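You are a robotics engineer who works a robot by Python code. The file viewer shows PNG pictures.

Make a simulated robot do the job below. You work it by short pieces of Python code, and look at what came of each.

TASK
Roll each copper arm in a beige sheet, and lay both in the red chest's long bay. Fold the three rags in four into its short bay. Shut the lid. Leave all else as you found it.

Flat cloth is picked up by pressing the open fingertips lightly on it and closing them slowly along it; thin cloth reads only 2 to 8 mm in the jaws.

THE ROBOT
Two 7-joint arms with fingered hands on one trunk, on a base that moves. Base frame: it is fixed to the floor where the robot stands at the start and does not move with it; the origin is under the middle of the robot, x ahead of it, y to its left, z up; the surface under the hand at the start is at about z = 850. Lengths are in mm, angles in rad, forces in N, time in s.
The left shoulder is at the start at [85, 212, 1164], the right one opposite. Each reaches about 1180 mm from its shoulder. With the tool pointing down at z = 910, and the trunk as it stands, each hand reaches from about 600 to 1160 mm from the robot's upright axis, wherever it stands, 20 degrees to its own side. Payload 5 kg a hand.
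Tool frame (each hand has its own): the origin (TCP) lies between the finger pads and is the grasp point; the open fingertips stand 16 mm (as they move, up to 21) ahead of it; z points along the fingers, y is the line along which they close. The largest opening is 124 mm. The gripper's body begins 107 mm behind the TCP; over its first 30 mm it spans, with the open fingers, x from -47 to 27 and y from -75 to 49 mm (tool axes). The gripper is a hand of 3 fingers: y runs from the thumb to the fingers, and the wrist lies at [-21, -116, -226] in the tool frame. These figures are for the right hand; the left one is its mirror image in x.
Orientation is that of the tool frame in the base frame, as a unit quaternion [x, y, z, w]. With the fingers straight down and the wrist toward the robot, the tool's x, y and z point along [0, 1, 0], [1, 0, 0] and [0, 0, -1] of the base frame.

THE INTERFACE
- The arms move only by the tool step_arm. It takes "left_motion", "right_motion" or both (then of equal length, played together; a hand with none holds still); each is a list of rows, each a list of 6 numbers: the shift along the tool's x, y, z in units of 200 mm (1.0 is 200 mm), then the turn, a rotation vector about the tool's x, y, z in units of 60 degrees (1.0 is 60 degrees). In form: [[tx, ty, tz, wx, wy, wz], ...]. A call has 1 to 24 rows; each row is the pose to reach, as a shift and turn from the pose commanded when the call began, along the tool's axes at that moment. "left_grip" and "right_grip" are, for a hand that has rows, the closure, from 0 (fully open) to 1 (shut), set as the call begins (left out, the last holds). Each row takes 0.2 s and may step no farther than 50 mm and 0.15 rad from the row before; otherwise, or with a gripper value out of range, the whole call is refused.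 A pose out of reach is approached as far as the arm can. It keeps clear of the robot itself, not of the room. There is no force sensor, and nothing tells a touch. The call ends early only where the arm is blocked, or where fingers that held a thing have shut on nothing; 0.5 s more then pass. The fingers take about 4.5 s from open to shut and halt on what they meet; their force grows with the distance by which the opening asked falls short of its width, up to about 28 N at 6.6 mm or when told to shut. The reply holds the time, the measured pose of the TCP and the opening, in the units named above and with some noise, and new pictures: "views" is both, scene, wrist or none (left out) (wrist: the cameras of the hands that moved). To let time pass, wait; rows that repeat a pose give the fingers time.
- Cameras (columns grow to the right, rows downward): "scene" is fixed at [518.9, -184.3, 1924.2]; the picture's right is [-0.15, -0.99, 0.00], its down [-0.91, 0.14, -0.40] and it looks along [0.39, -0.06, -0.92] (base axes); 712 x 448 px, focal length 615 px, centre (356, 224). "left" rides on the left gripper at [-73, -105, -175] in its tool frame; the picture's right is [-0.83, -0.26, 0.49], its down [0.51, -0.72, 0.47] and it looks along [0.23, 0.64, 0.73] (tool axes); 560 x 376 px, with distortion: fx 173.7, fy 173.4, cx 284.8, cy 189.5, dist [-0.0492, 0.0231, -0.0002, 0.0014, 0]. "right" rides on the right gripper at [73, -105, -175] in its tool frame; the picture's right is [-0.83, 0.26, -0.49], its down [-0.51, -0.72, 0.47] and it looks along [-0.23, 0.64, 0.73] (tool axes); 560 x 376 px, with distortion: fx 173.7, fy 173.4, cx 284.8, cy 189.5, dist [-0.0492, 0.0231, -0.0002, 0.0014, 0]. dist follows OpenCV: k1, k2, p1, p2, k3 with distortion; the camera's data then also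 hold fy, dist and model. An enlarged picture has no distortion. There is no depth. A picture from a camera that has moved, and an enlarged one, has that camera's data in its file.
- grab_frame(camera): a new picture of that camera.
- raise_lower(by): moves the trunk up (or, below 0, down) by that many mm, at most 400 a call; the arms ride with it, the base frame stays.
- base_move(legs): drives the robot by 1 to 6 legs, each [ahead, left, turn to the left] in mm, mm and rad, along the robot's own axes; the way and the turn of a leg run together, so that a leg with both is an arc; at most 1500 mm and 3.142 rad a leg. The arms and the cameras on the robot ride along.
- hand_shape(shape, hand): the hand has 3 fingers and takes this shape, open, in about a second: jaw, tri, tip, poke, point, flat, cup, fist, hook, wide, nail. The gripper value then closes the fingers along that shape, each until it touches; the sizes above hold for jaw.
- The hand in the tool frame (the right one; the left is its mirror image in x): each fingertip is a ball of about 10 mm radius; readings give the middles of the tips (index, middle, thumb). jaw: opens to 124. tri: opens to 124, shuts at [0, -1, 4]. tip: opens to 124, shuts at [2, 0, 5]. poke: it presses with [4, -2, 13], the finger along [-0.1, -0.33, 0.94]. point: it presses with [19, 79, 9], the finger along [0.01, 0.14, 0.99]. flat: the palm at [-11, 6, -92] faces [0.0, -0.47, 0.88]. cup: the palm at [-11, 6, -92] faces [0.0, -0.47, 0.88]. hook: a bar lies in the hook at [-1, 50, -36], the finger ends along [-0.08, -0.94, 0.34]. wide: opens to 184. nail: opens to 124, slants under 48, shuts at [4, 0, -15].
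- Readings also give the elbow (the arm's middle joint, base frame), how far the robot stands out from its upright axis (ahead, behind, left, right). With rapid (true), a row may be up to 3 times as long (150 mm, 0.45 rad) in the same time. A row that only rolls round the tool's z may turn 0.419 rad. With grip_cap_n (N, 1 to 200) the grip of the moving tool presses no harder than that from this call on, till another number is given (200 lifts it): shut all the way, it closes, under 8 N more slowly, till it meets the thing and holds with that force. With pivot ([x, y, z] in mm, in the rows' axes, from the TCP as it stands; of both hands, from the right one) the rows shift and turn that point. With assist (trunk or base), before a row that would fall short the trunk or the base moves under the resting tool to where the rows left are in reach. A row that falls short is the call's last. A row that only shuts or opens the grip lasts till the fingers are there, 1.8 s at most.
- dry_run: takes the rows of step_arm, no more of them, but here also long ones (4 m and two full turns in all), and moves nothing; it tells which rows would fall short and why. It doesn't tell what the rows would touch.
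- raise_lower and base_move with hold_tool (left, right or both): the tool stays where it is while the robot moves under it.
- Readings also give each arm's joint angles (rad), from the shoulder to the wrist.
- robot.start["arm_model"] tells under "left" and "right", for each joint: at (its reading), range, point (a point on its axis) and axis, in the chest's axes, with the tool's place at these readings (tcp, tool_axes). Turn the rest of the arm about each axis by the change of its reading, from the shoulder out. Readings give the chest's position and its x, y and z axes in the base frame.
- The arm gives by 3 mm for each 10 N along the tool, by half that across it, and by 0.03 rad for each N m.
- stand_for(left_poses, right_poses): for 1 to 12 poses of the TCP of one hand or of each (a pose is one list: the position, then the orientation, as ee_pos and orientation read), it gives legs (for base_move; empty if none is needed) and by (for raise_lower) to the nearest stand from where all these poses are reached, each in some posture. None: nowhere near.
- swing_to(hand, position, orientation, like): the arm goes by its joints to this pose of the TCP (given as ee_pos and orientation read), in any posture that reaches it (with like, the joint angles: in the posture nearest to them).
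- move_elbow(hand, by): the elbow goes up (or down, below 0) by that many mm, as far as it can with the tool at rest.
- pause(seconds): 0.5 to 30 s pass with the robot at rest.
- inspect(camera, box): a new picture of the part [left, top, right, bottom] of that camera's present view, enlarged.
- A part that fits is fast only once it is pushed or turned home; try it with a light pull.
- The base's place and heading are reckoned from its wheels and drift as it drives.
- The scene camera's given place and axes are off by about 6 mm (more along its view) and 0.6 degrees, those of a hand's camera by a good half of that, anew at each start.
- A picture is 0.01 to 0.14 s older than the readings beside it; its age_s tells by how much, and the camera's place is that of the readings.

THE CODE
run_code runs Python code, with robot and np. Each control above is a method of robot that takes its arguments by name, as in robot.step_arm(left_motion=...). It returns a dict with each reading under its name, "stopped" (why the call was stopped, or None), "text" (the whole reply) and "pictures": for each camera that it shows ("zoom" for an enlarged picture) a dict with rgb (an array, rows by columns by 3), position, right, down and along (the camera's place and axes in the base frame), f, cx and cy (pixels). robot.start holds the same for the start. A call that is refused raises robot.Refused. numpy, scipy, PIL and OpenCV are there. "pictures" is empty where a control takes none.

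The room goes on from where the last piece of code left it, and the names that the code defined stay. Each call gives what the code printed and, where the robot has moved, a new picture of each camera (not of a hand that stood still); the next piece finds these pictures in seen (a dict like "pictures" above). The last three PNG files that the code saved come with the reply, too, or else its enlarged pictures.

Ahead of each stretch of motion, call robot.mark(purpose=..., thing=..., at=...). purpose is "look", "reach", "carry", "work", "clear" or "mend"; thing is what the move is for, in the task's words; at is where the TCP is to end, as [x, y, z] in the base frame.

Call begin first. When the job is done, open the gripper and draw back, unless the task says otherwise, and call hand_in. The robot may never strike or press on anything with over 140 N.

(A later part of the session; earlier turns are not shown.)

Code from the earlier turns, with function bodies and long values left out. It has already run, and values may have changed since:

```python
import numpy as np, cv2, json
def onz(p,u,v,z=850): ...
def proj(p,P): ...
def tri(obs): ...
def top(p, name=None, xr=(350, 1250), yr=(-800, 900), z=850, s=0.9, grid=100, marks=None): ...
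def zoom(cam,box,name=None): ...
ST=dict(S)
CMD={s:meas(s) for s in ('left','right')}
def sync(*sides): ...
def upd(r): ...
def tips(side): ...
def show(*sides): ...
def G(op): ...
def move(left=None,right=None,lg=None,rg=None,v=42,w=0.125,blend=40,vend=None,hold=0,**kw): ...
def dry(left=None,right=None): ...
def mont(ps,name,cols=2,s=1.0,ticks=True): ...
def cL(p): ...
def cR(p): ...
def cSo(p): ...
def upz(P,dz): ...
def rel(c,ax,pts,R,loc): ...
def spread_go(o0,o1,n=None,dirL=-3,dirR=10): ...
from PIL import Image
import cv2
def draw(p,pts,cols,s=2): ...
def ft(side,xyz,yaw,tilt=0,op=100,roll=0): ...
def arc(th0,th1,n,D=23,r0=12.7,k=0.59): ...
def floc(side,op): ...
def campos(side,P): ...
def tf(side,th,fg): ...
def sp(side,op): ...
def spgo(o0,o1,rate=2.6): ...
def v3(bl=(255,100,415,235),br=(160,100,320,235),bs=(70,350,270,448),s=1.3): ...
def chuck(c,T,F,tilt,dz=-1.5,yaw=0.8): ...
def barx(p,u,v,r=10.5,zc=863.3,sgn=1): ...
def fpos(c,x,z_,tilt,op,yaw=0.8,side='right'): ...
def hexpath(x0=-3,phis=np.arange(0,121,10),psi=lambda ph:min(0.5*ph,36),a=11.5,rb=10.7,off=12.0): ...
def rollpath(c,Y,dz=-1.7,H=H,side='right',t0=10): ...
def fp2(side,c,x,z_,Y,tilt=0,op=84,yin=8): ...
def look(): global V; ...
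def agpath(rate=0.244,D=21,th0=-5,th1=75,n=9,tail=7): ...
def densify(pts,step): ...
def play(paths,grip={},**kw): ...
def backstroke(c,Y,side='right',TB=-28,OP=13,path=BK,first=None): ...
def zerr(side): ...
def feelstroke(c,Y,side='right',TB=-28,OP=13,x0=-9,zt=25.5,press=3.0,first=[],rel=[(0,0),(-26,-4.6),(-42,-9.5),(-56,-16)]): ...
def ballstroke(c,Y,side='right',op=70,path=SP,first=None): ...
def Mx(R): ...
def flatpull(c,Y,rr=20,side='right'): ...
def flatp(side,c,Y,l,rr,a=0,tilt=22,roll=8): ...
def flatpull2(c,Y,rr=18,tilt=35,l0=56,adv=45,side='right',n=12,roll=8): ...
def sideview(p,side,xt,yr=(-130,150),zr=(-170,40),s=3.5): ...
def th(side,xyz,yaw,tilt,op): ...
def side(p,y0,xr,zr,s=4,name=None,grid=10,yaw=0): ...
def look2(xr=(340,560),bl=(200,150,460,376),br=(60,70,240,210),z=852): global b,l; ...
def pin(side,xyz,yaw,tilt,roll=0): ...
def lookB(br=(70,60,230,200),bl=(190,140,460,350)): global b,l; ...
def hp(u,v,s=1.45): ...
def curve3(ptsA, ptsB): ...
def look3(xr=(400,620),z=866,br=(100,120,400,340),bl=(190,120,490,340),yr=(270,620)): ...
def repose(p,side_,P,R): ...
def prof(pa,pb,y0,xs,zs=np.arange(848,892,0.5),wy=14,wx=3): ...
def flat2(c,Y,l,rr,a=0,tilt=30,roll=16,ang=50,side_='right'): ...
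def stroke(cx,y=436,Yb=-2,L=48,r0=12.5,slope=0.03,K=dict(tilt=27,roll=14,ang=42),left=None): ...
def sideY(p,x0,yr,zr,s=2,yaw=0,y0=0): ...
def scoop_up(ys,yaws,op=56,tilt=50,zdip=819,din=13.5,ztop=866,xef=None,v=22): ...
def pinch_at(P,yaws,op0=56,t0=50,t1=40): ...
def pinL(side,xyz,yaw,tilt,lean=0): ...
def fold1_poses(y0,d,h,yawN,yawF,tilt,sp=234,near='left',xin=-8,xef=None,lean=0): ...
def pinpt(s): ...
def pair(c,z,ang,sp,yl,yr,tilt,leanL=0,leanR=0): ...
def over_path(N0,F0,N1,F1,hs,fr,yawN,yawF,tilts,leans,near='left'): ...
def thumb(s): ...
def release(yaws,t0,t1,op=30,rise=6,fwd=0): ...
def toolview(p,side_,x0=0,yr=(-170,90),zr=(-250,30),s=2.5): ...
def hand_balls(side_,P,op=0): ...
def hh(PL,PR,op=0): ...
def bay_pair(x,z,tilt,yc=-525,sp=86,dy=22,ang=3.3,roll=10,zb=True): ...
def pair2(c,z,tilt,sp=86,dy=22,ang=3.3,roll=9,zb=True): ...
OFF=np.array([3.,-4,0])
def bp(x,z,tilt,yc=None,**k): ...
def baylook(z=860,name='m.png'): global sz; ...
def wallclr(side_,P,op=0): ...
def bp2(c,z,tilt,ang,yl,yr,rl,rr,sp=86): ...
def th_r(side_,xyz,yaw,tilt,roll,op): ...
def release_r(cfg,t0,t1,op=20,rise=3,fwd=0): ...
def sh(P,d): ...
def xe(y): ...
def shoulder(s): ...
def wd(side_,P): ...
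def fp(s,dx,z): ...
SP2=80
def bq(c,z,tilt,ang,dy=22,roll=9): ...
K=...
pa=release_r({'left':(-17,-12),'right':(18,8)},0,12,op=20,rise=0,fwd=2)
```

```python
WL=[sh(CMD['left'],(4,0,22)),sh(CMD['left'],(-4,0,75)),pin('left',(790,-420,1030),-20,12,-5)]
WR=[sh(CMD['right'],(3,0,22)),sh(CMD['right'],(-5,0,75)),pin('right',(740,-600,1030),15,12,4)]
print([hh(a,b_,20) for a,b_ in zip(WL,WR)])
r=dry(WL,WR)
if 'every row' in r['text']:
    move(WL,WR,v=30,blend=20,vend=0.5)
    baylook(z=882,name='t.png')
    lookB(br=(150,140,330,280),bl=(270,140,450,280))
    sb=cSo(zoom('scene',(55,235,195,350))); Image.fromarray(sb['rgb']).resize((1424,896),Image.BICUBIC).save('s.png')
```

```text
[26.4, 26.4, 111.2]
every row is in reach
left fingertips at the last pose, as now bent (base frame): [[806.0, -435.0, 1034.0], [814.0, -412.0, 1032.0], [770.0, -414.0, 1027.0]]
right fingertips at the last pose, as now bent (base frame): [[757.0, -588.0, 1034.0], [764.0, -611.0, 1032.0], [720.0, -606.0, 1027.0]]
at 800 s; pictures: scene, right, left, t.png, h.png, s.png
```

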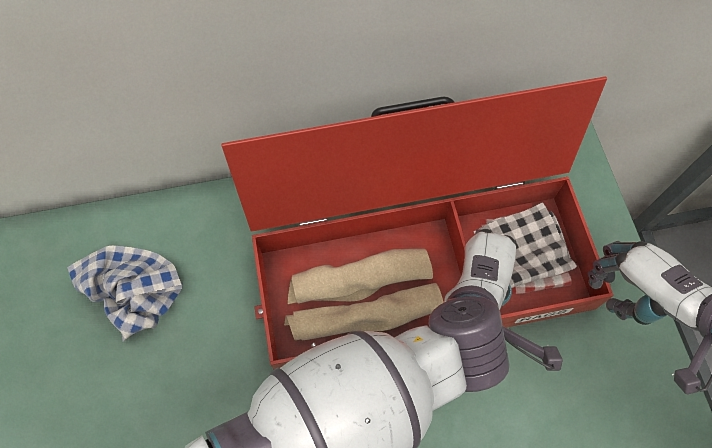

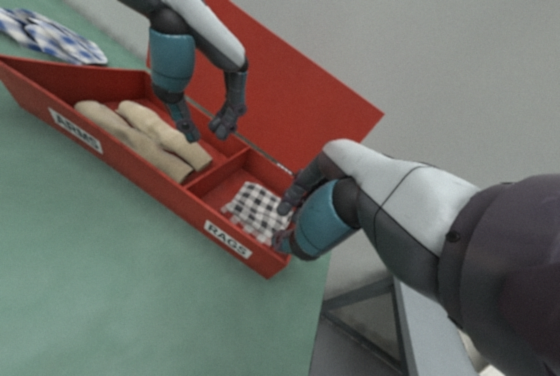

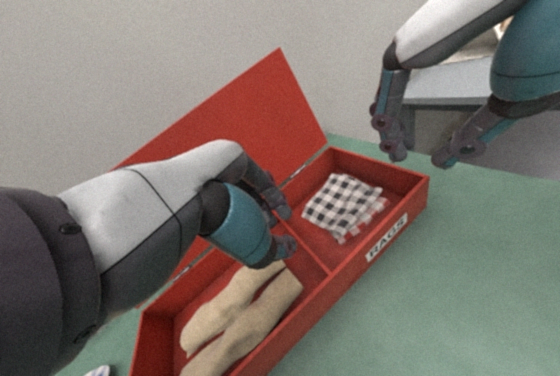

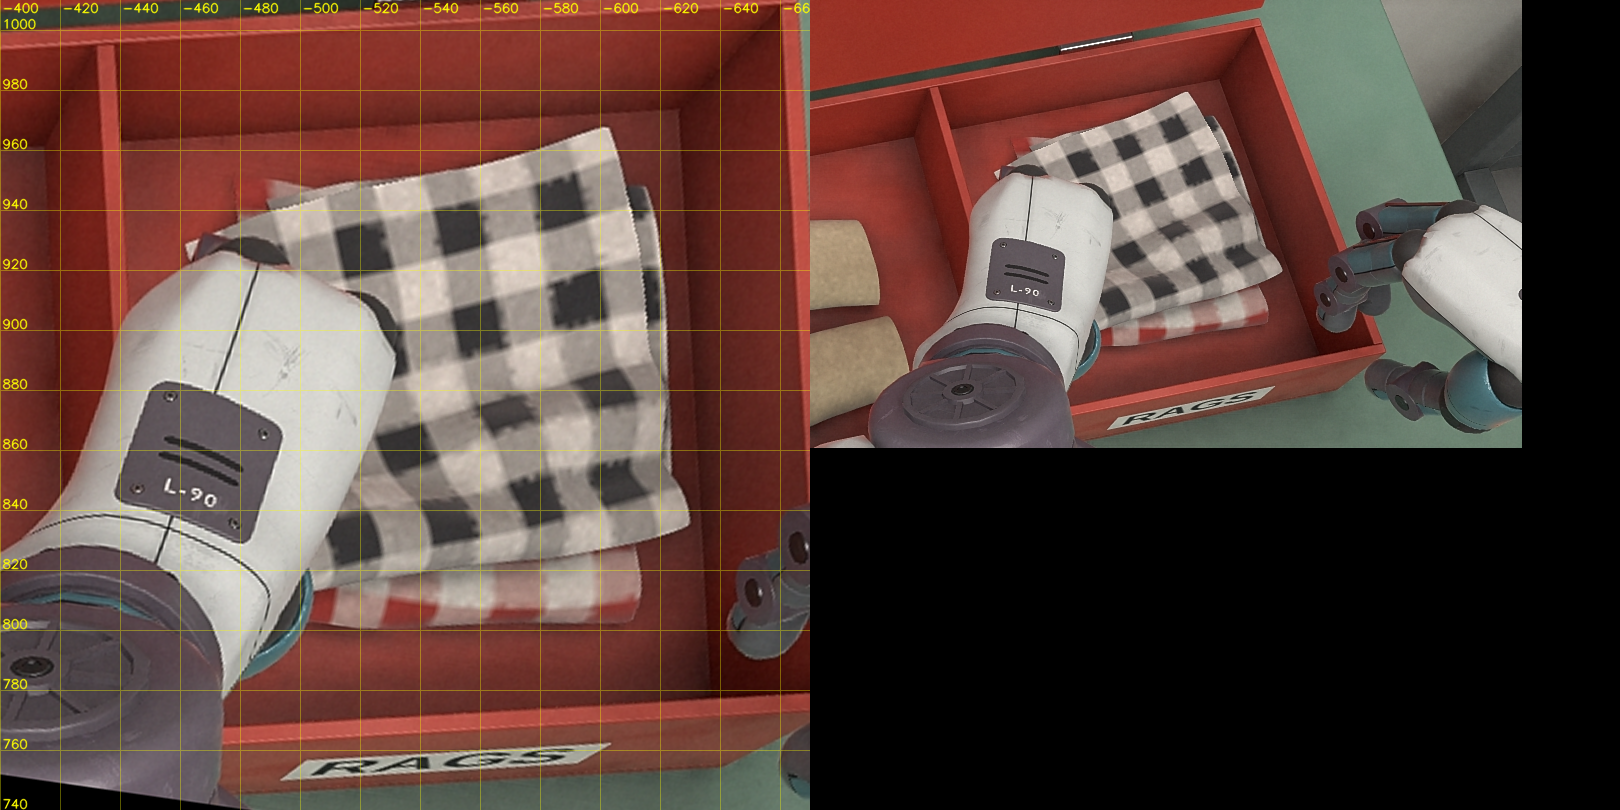

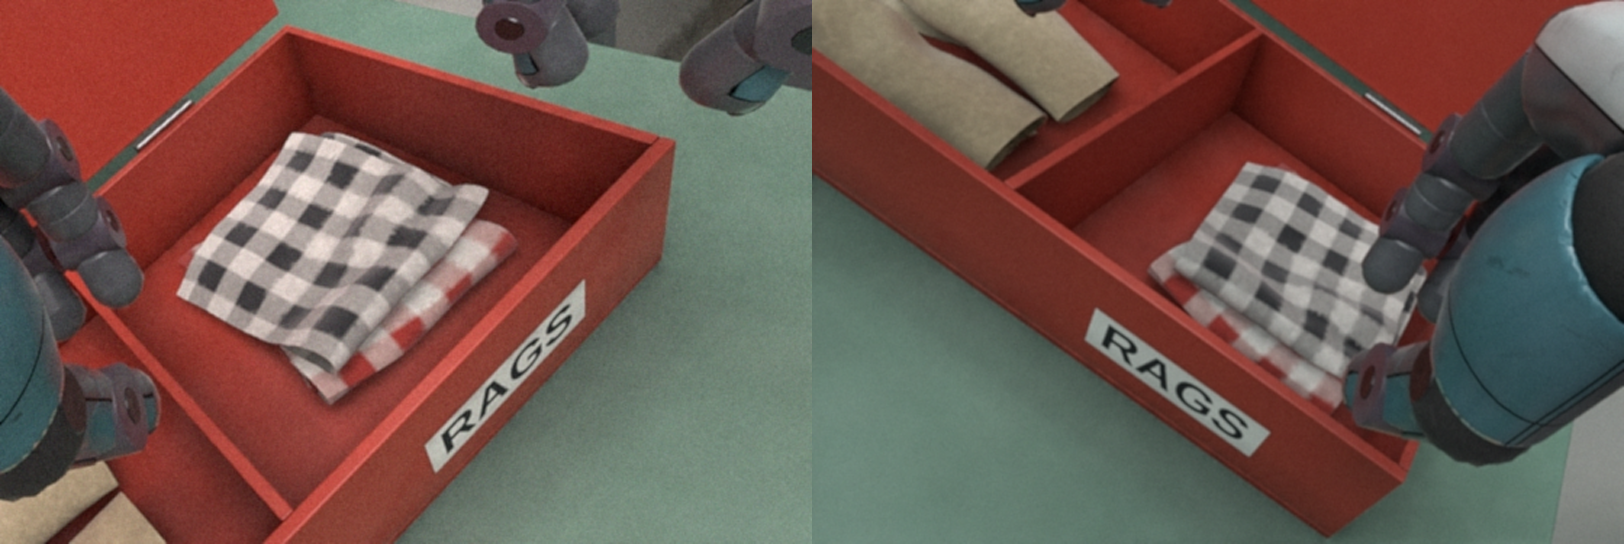

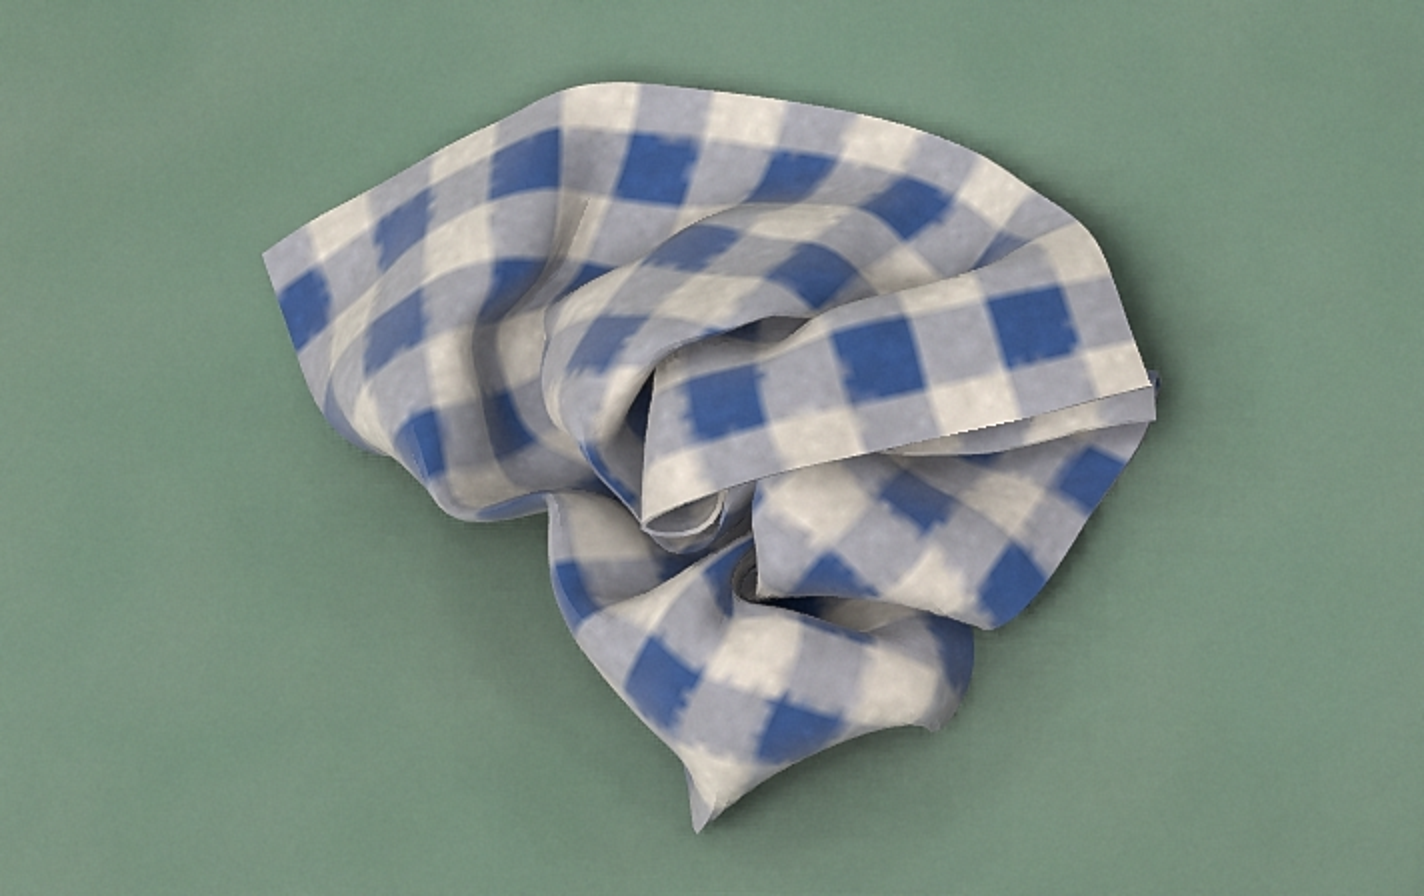

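```python
r=robot.grab_frame(camera='scene')
from PIL import Image
Image.fromarray(r['pictures']['scene']['rgb']).save('s.png')
print(r['text'][:1500])
```

```text
taken
at 800 s; pictures: s.png
```

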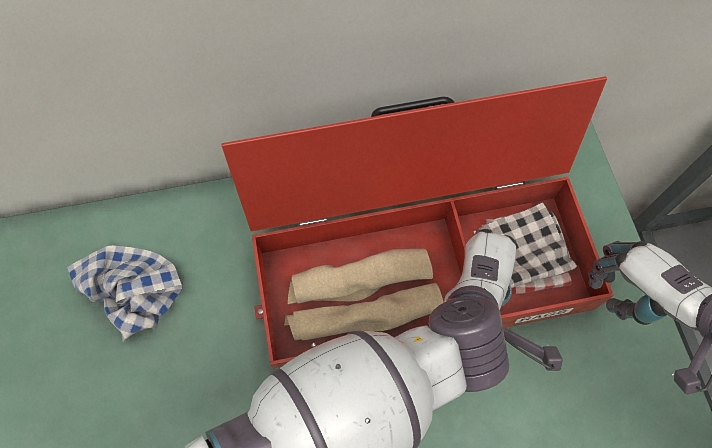

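```python
sz=cSo(zoom('scene',(50,225,200,350)))
im=top(sz,None,xr=(780,1040),yr=(40,320),z=858,s=3,grid=20)
mont([im,sz],'m.png')
pS=cSo(robot.grab_frame(camera='scene')['pictures']['scene'])
top(pS,'t.png',xr=(350,1150),yr=(-800,500),z=851,s=1.1,grid=100)
print(sz['rgb'].shape, pS['position'])
```

```text
(448, 712, 3) [ 522.516 -189.399 1925.146]
at 800 s; pictures: m.png, t.png
```

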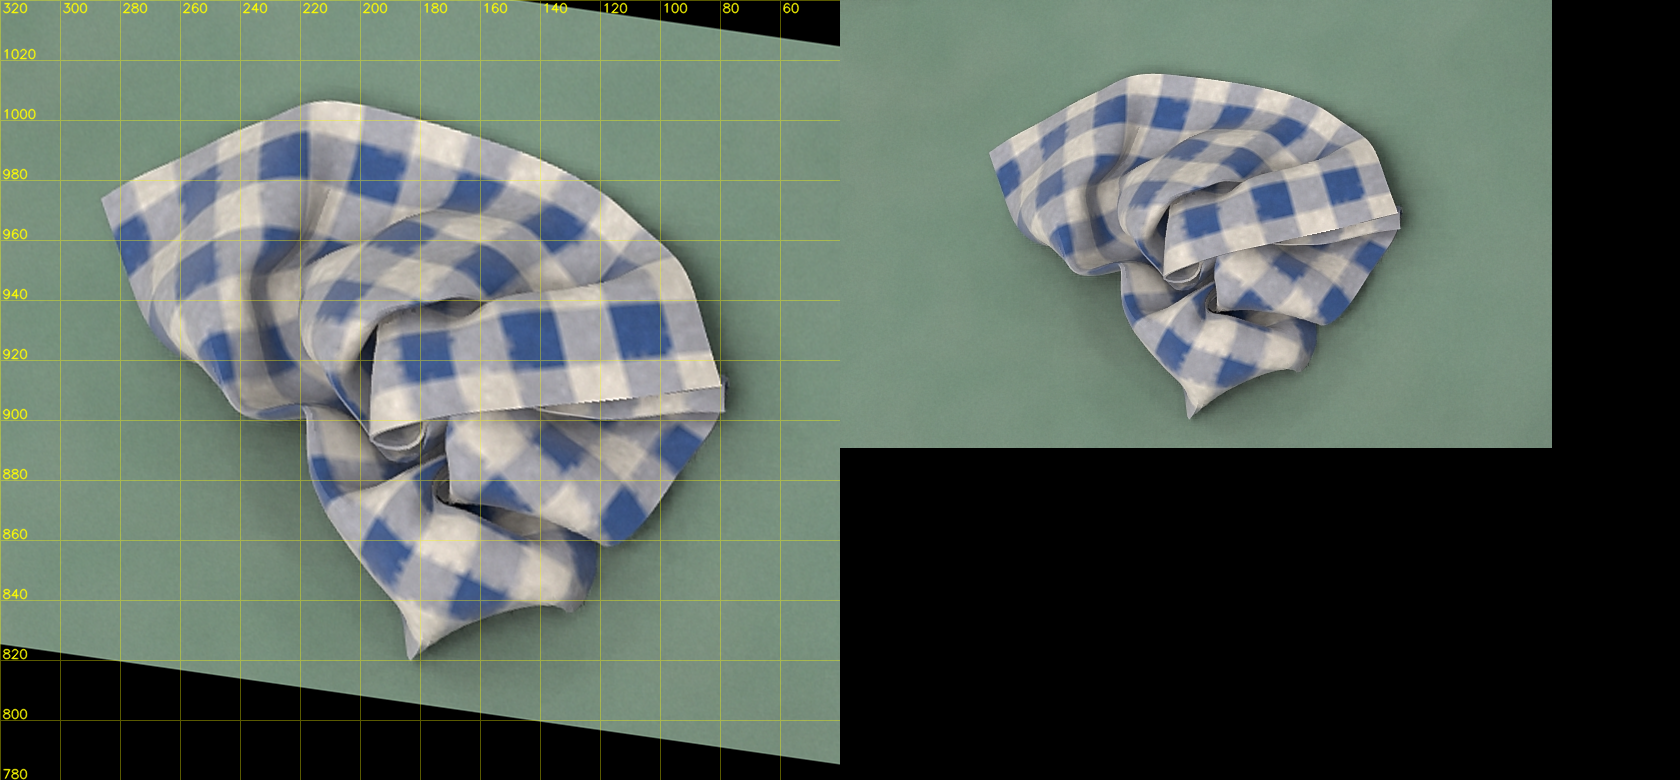

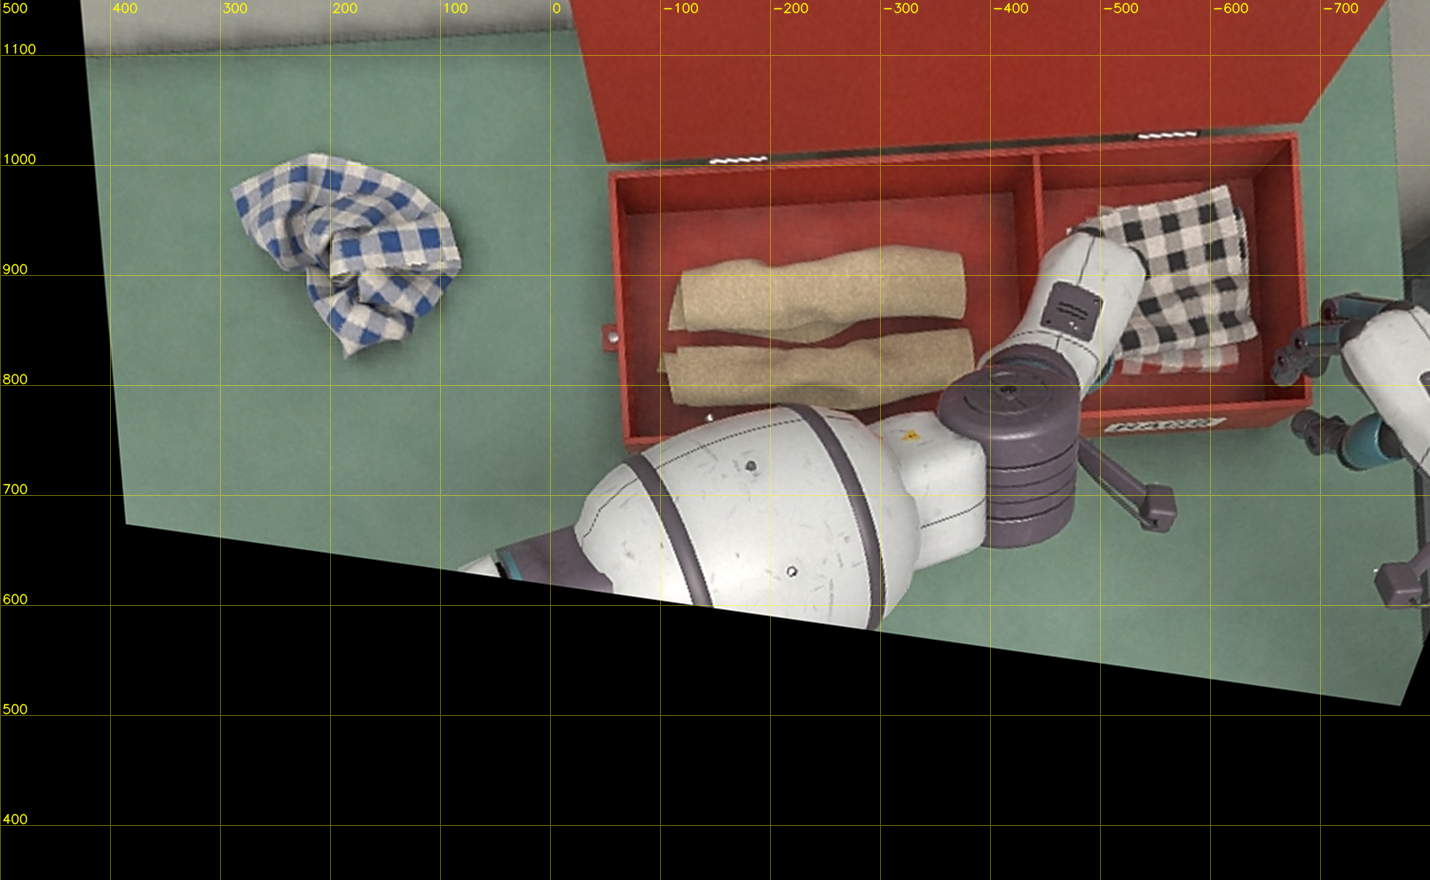

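```python
z1=cSo(zoom('scene',(95,285,175,345))); z2=cSo(zoom('scene',(62,240,142,310))); z3=cSo(zoom('scene',(115,250,195,320)))
zl=robot.grab_frame(camera='left')['pictures']['left']
mont([z1,z2,z3,zl],'m.png')
```

```text
at 800 s; pictures: m.png
```

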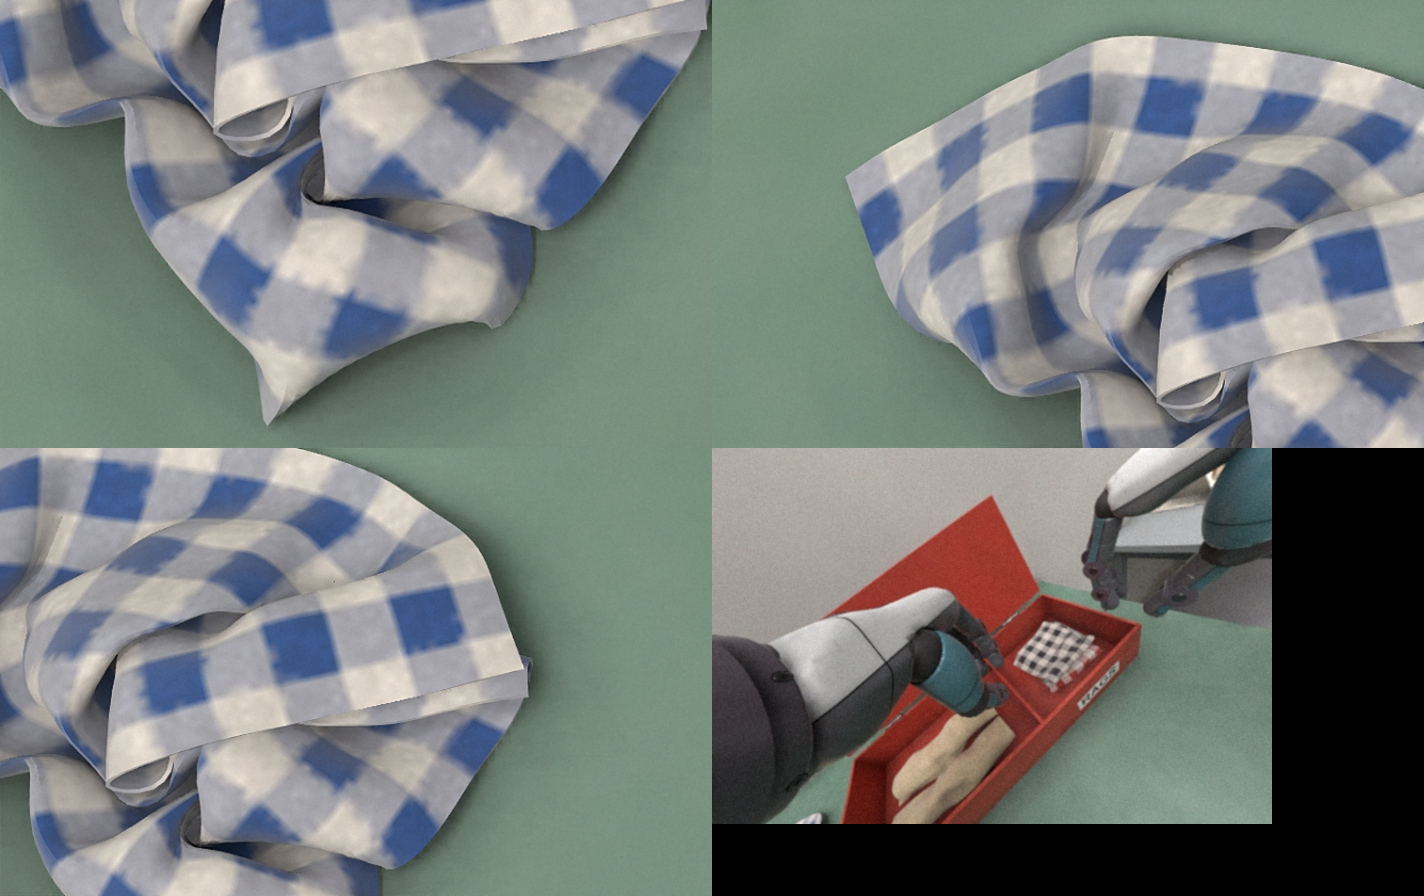

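```python
REF3={'scene':cSo(robot.grab_frame(camera='scene')['pictures']['scene']),
      'rag':cSo(zoom('scene',(50,225,200,350))),'chestL':cSo(zoom('scene',(215,200,365,380))),'bay':cSo(zoom('scene',(440,170,630,330)))}
ODO3=ST['robot x, y, heading']
robot.mark(purpose='reach',thing='blue rag',at=[960,280,880])
r=upd(robot.base_move(legs=[[-41,581,0]]))
print(r['stopped'],r['robot x, y, heading']); sync(); show(); print(shoulder('left'),shoulder('right'))
pS=cSo(robot.grab_frame(camera='scene')['pictures']['scene'])
top(pS,'t.png',xr=(350,1150),yr=(-300,900),z=851,s=1.1,grid=100);
```

```text
None [-76.3, 283.5, -0.012]
left pos [ 755.7  165.9 1035.8] ytr [-20.1  11.8  -5. ] err [0. 0. 0.] open 20.0 tips [[771.9, 150.6, 1036.1], [780.0, 173.4, 1033.1], [736.4, 172.6, 1028.0]]
right pos [ 706.   -15.3 1035.4] ytr [15.  11.9  4.1] err [0. 0. 0.] open 19.4 tips [[723.9, -1.8, 1034.6], [729.9, -23.9, 1033.1], [687.1, -20.6, 1027.4]]
[ -20.17   494.229 1297.724] [ -25.802   70.871 1297.852]
at 806 s; pictures: scene, right, left, t.png
```

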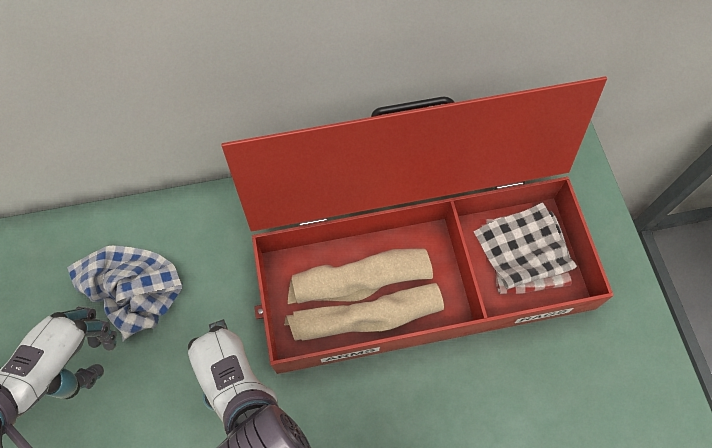

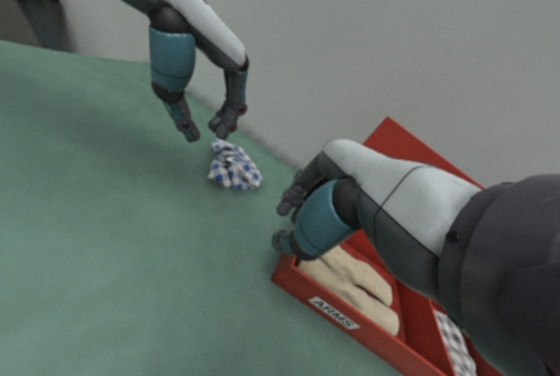

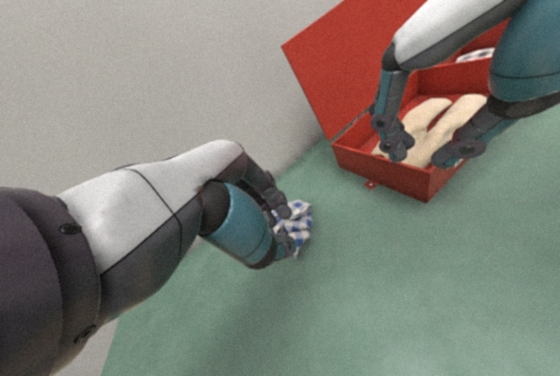

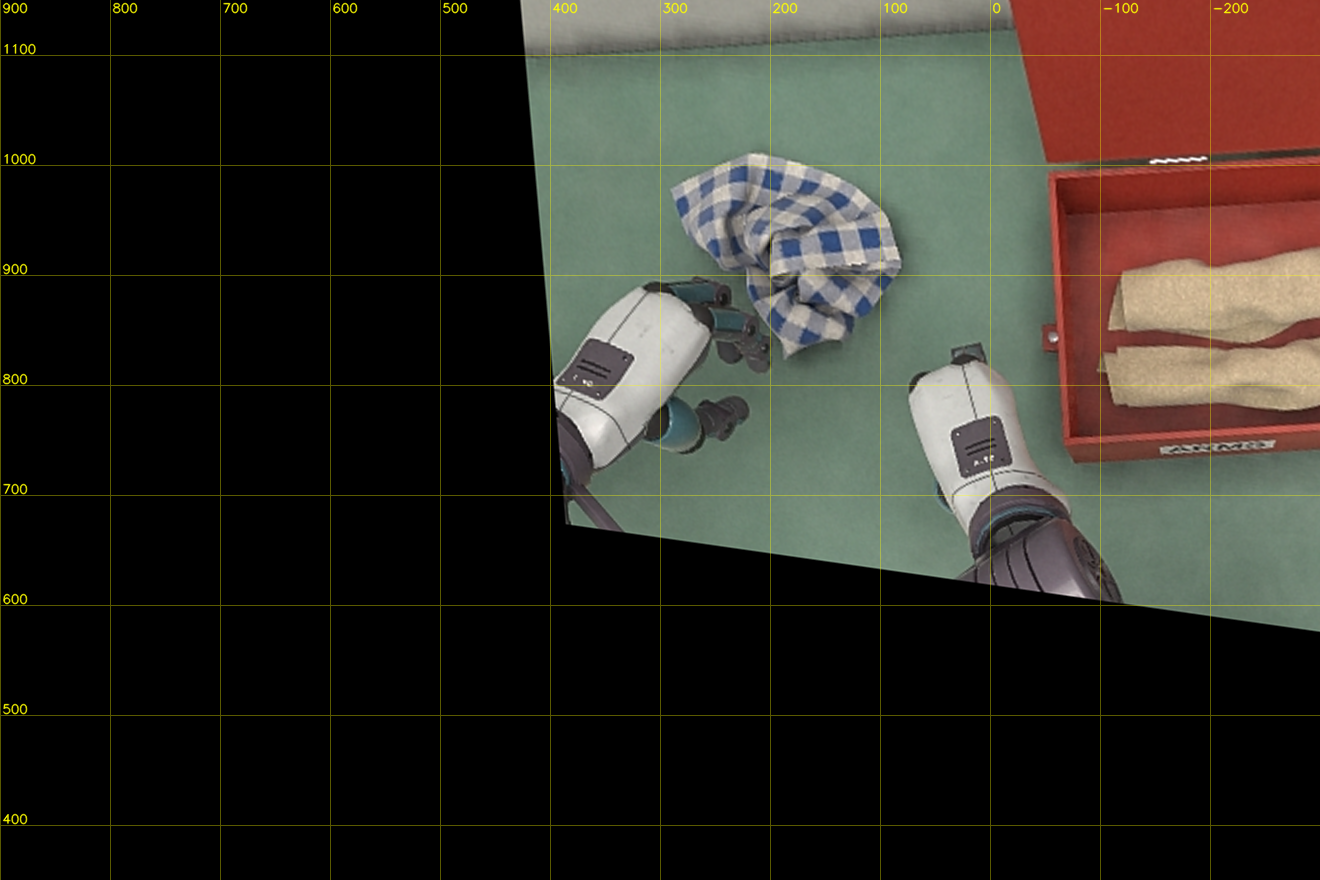

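```python
za=cSo(zoom('scene',(40,290,160,400))); 
def drawtips(p,sides=('left','right'),r_=10):
    im=np.ascontiguousarray(p['rgb'].copy())
    for s in sides:
        for t in tips(s):
            uv=proj(p,t); rr=p['f']*r_/np.dot(t-np.array(p['position']),p['along'])
            if np.all(np.abs(uv)<3000): cv2.circle(im,(int(round(uv[0])),int(round(uv[1]))),int(rr),(255,255,0),1)
    return im
zb=cR(zoom('right',(190,125,290,205))); zc=cL(zoom('left',(245,185,345,270))); zd=cL(zoom('left',(320,100,480,215)))
mont([drawtips(za),drawtips(zb),drawtips(zc),drawtips(zd)],'m.png')
```

```text
at 806 s; pictures: m.png
```

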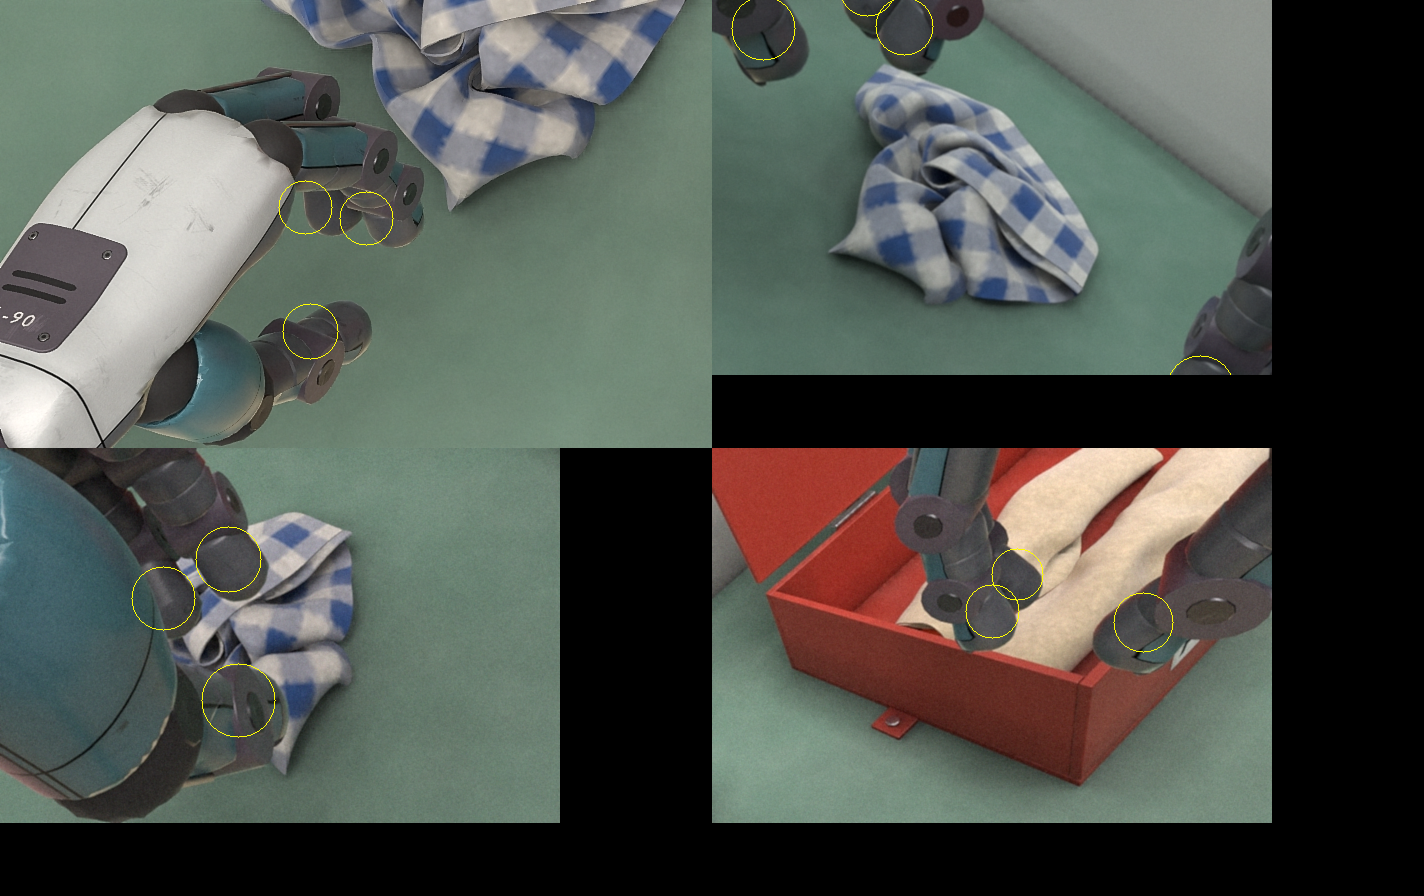

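```python
print('tip hand cams',tri([(zb,116,251),(zc,286,325)]))
print('C3 hand cams',tri([(zb,369,294),(zc,352,83)]))
for z in (852,860,868):
    print(z,'tip scene',onz(za,450,211,z).round(1),'R',onz(zb,116,251,z).round(1),'L',onz(zc,286,325,z).round(1))
print('bolt L',onz(zd,181,272,855).round(1),'FL top',onz(zd,378,232,932).round(1),'BL top',onz(zd,55,146,932).round(1))
zs=cSo(zoom('scene',(215,200,365,380))); zr=cR(zoom('right',(255,225,385,340)))
mont([top(zs,None,xr=(700,1000),yr=(-200,0),z=932,s=2.5,grid=20),top(zd,None,xr=(700,1000),yr=(-200,0),z=932,s=2.5,grid=20),top(zr,None,xr=(700,1000),yr=(-200,0),z=932,s=2.5,grid=20)],'m.png',cols=3)
mont([top(zs,None,xr=(700,1000),yr=(-200,0),z=852,s=2.5,grid=20),top(zd,None,xr=(700,1000),yr=(-200,0),z=852,s=2.5,grid=20),top(zr,None,xr=(700,1000),yr=(-200,0),z=852,s=2.5,grid=20)],'m2.png',cols=3)
```

```text
tip hand cams (array([827.036, 195.125, 844.322]), [2.0, 2.0])
C3 hand cams (array([910.682,  81.04 , 856.953]), [2.0, 2.0])
852 tip scene [821.5 185.1 852. ] R [823.4 190.8 852. ] L [820.  194.7 852. ]
860 tip scene [819.2 182.3 860. ] R [817.1 186.5 860. ] L [815.1 193.7 860. ]
868 tip scene [817.  179.6 868. ] R [810.8 182.2 868. ] L [810.1 192.7 868. ]
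bolt L [839.3 -50.4 855. ] FL top [728.8 -74.  932. ] BL top [955.  -57.6 932. ]
at 806 s; pictures: m.png, m2.png
```

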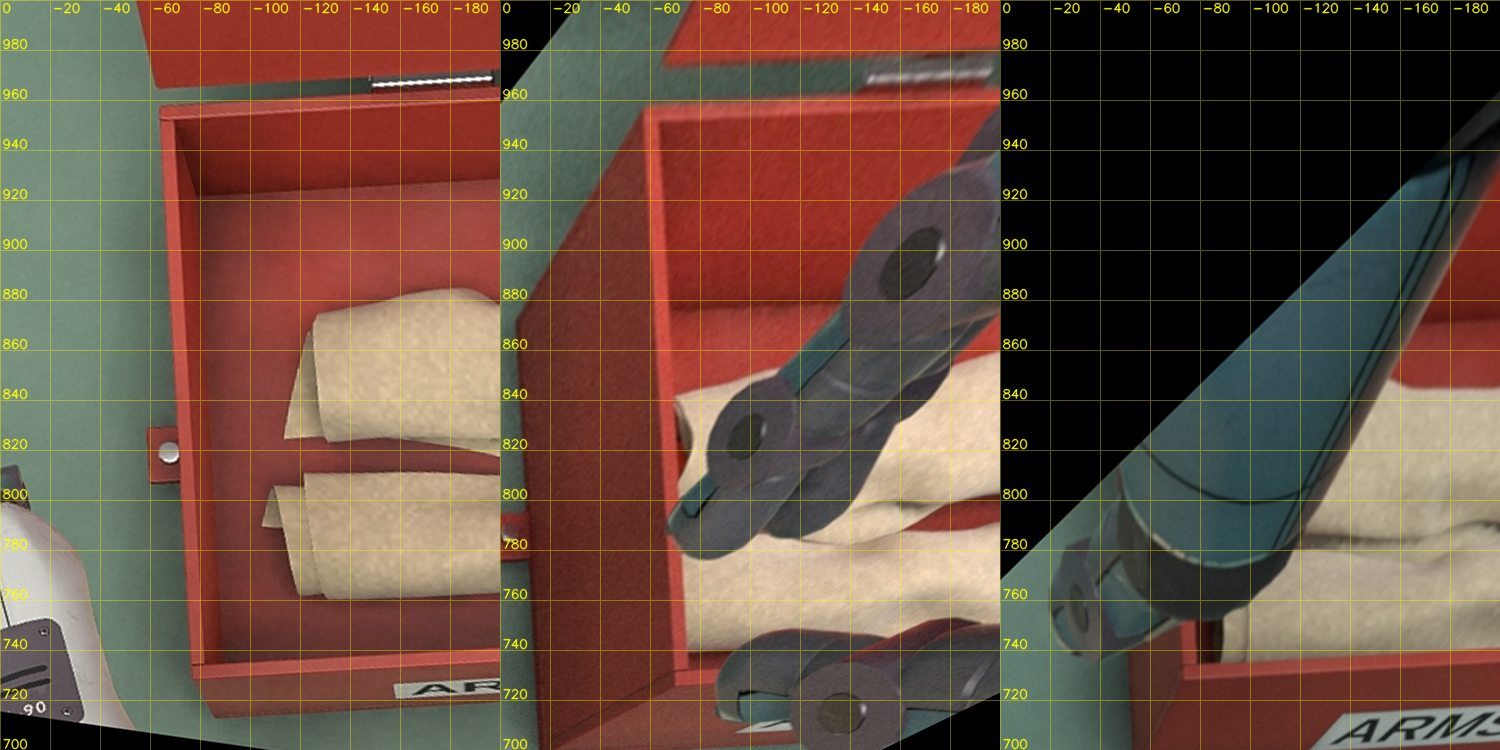

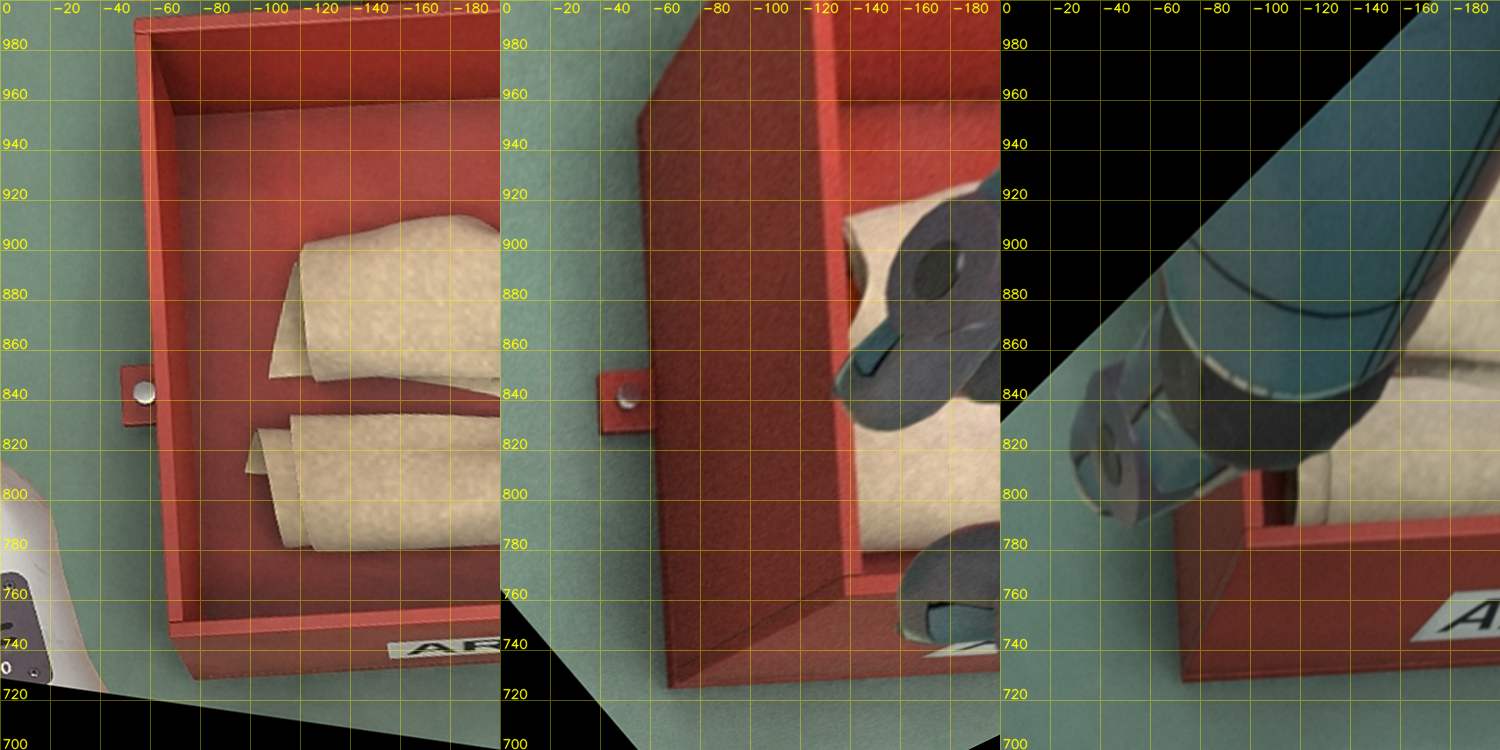

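```python
OFF_S3=OFF.copy(); xe_S3=xe
OFF[:]=[2,2,0]
def xe(y): return 453.5-0.055*(y+594)
sz=cSo(zoom('scene',(50,225,200,350)))
print(sz['position'])
zb=cR(zoom('right',(200,132,275,198)))
ims=[]
for z in (853,866,879):
    ims+= [top(sz,None,xr=(860,1020),yr=(60,310),z=z,s=3,grid=20),top(zb,None,xr=(860,1020),yr=(60,310),z=z,s=3,grid=20)]
mont(ims,'m.png')
```

```text
[ 521.516 -183.399 1925.146]
at 806 s; pictures: m.png
```

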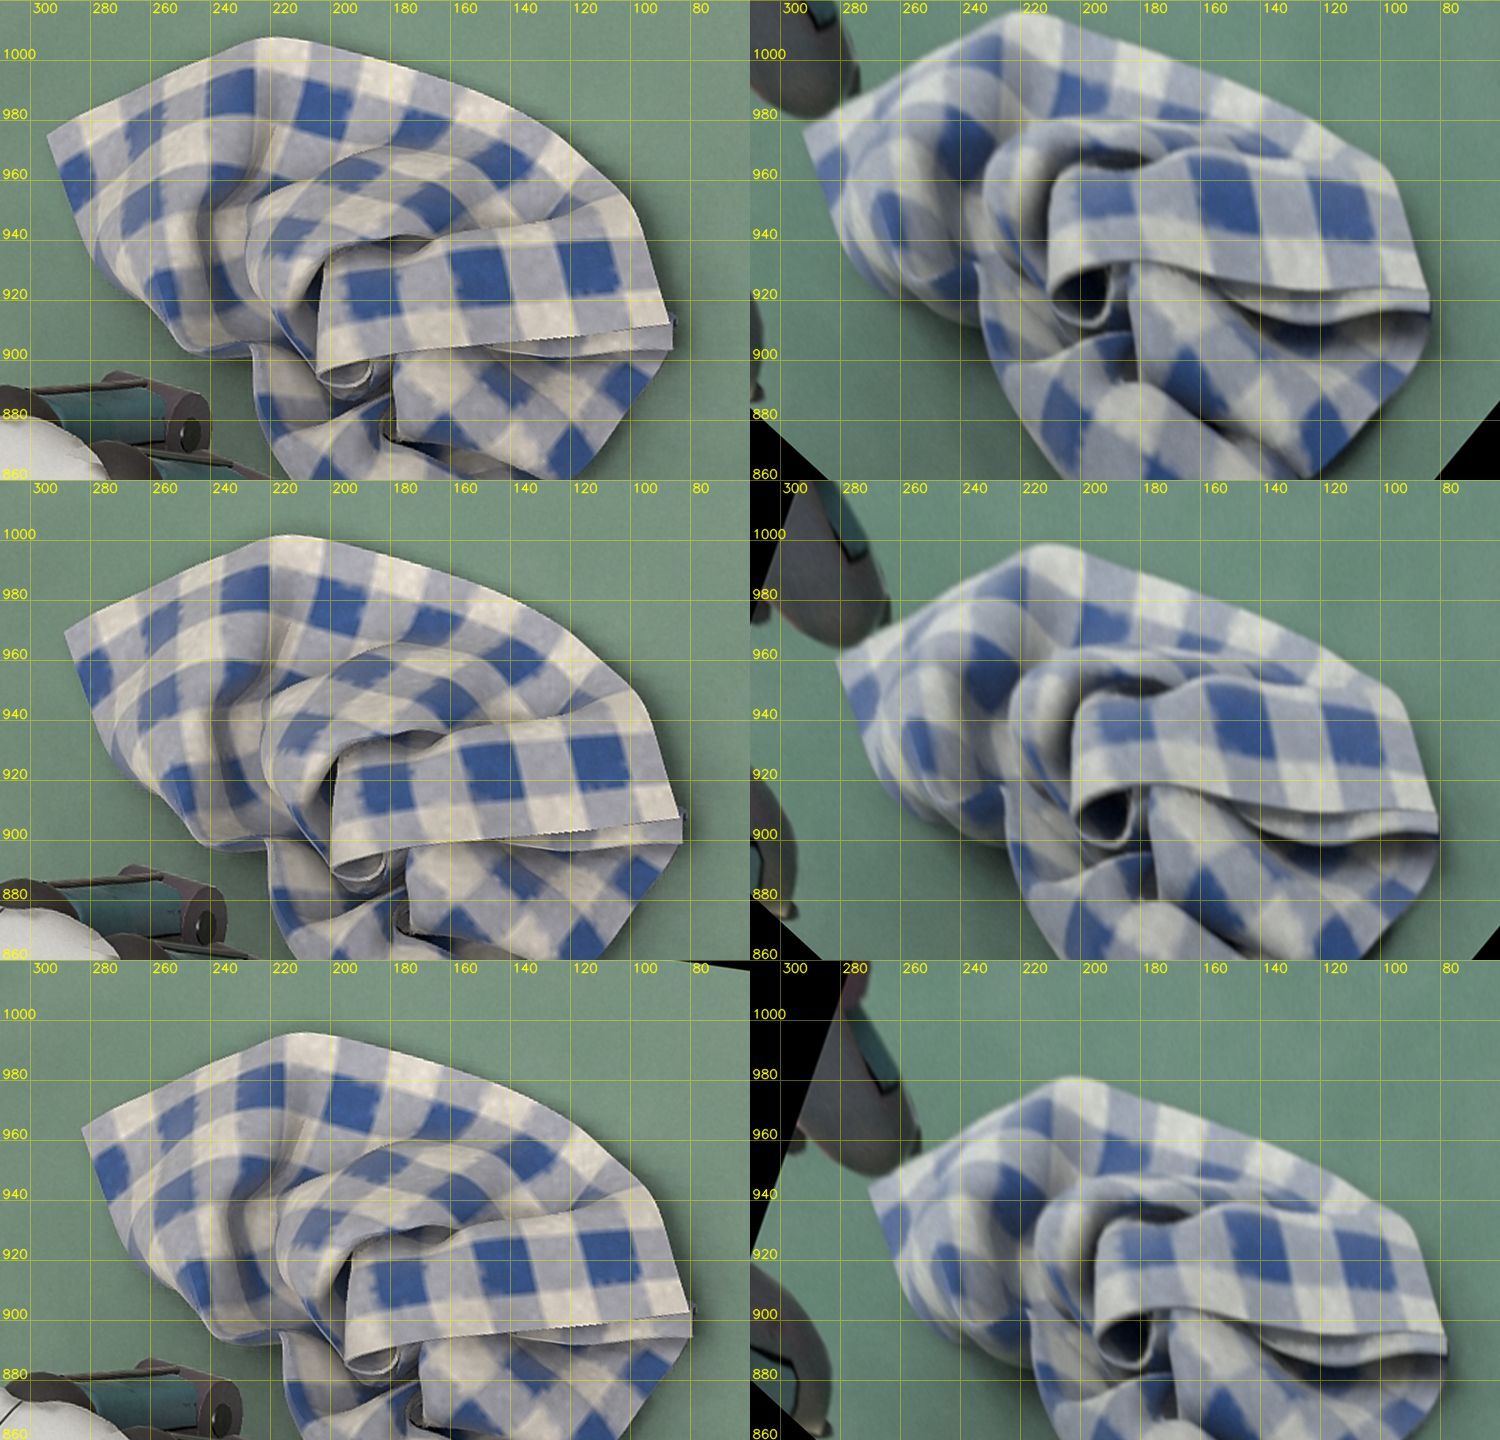

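```python
def turn_path(A0,B0,L1,k,al0,al1,n=8,th1=None,phi1=180):
    A0=np.array(A0,float);B0=np.array(B0,float); d=A0-B0; L0=np.linalg.norm(d); ph0=np.degrees(np.arctan2(d[1],d[0]))%360
    ts=np.linspace(0,1,201); ph=ph0+(phi1-ph0)*ts; al=al0+(al1-al0)*ts**2
    v=k*np.radians(phi1-ph0)/200*np.c_[np.cos(np.radians(ph+al)),np.sin(np.radians(ph+al))]
    A=A0+np.r_[[[0,0]],np.cumsum(v[1:],0)]; L=L0+(L1-L0)*np.minimum(1,ts*2.5)
    B=A-L[:,None]*np.c_[np.cos(np.radians(ph)),np.sin(np.radians(ph))]
    i=np.linspace(0,200,n+1).astype(int); return A[i],B[i]
A_,B_=turn_path((964,277),(961,125),170,215,18,-45)
TL=24;OPD=0
yl=np.linspace(-22,-45,9); yr=np.linspace(8,52,9)
PL=[th('left',(*a,860.5),y,TL,OPD) for a,y in zip(A_,yl)]; PR=[th('right',(*a,862.8),y,TL,OPD) for a,y in zip(B_,yr)]
for a,b_,p,q in zip(A_,B_,PL,PR): print(a.round(),b_.round(),wd('left',p),wd('right',q),hh(p,q,OPD),hand_balls('right',q,OPD)[0][:,0].max().round())
r=dry([upz(PL[0],45)]+PL,[upz(PR[0],45)]+PR)
```

```text
[964. 277.] [961. 125.] 871 849 48.0 988.0
[948. 316.] [976. 161.] 854 868 79.5 1003.0
[925. 353.] [985. 201.] 835 885 104.5 1014.0
[898. 386.] [990. 244.] 813 900 108.5 1019.0
[868. 416.] [987. 295.] 792 910 100.0 1016.0
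[836. 445.] [977. 349.] 770 917 83.4 1006.0
[804. 472.] [960. 407.] 750 922 66.2 989.0
[771. 500.] [938. 467.] 733 926 49.6 966.0
[740. 530.] [910. 530.] 719 930 33.7 938.0
right hand would fall short: row 9, 10 (row 9: the arm is stretched; short by 32.0 mm and 0.052 rad; the last pose is in reach with the trunk moved by -200.0 mm; with assist the robot looks for a place from which the rows are in reach)
left fingertips at the last pose, as now bent (base frame): [[755.0, 503.0, 869.0], [773.0, 521.0, 869.0], [734.0, 536.0, 855.0]]
right fingertips at the last pose, as now bent (base frame): [[921.0, 557.0, 872.0], [941.0, 542.0, 872.0], [905.0, 522.0, 857.0]]
at 806 s; pictures: scene
```

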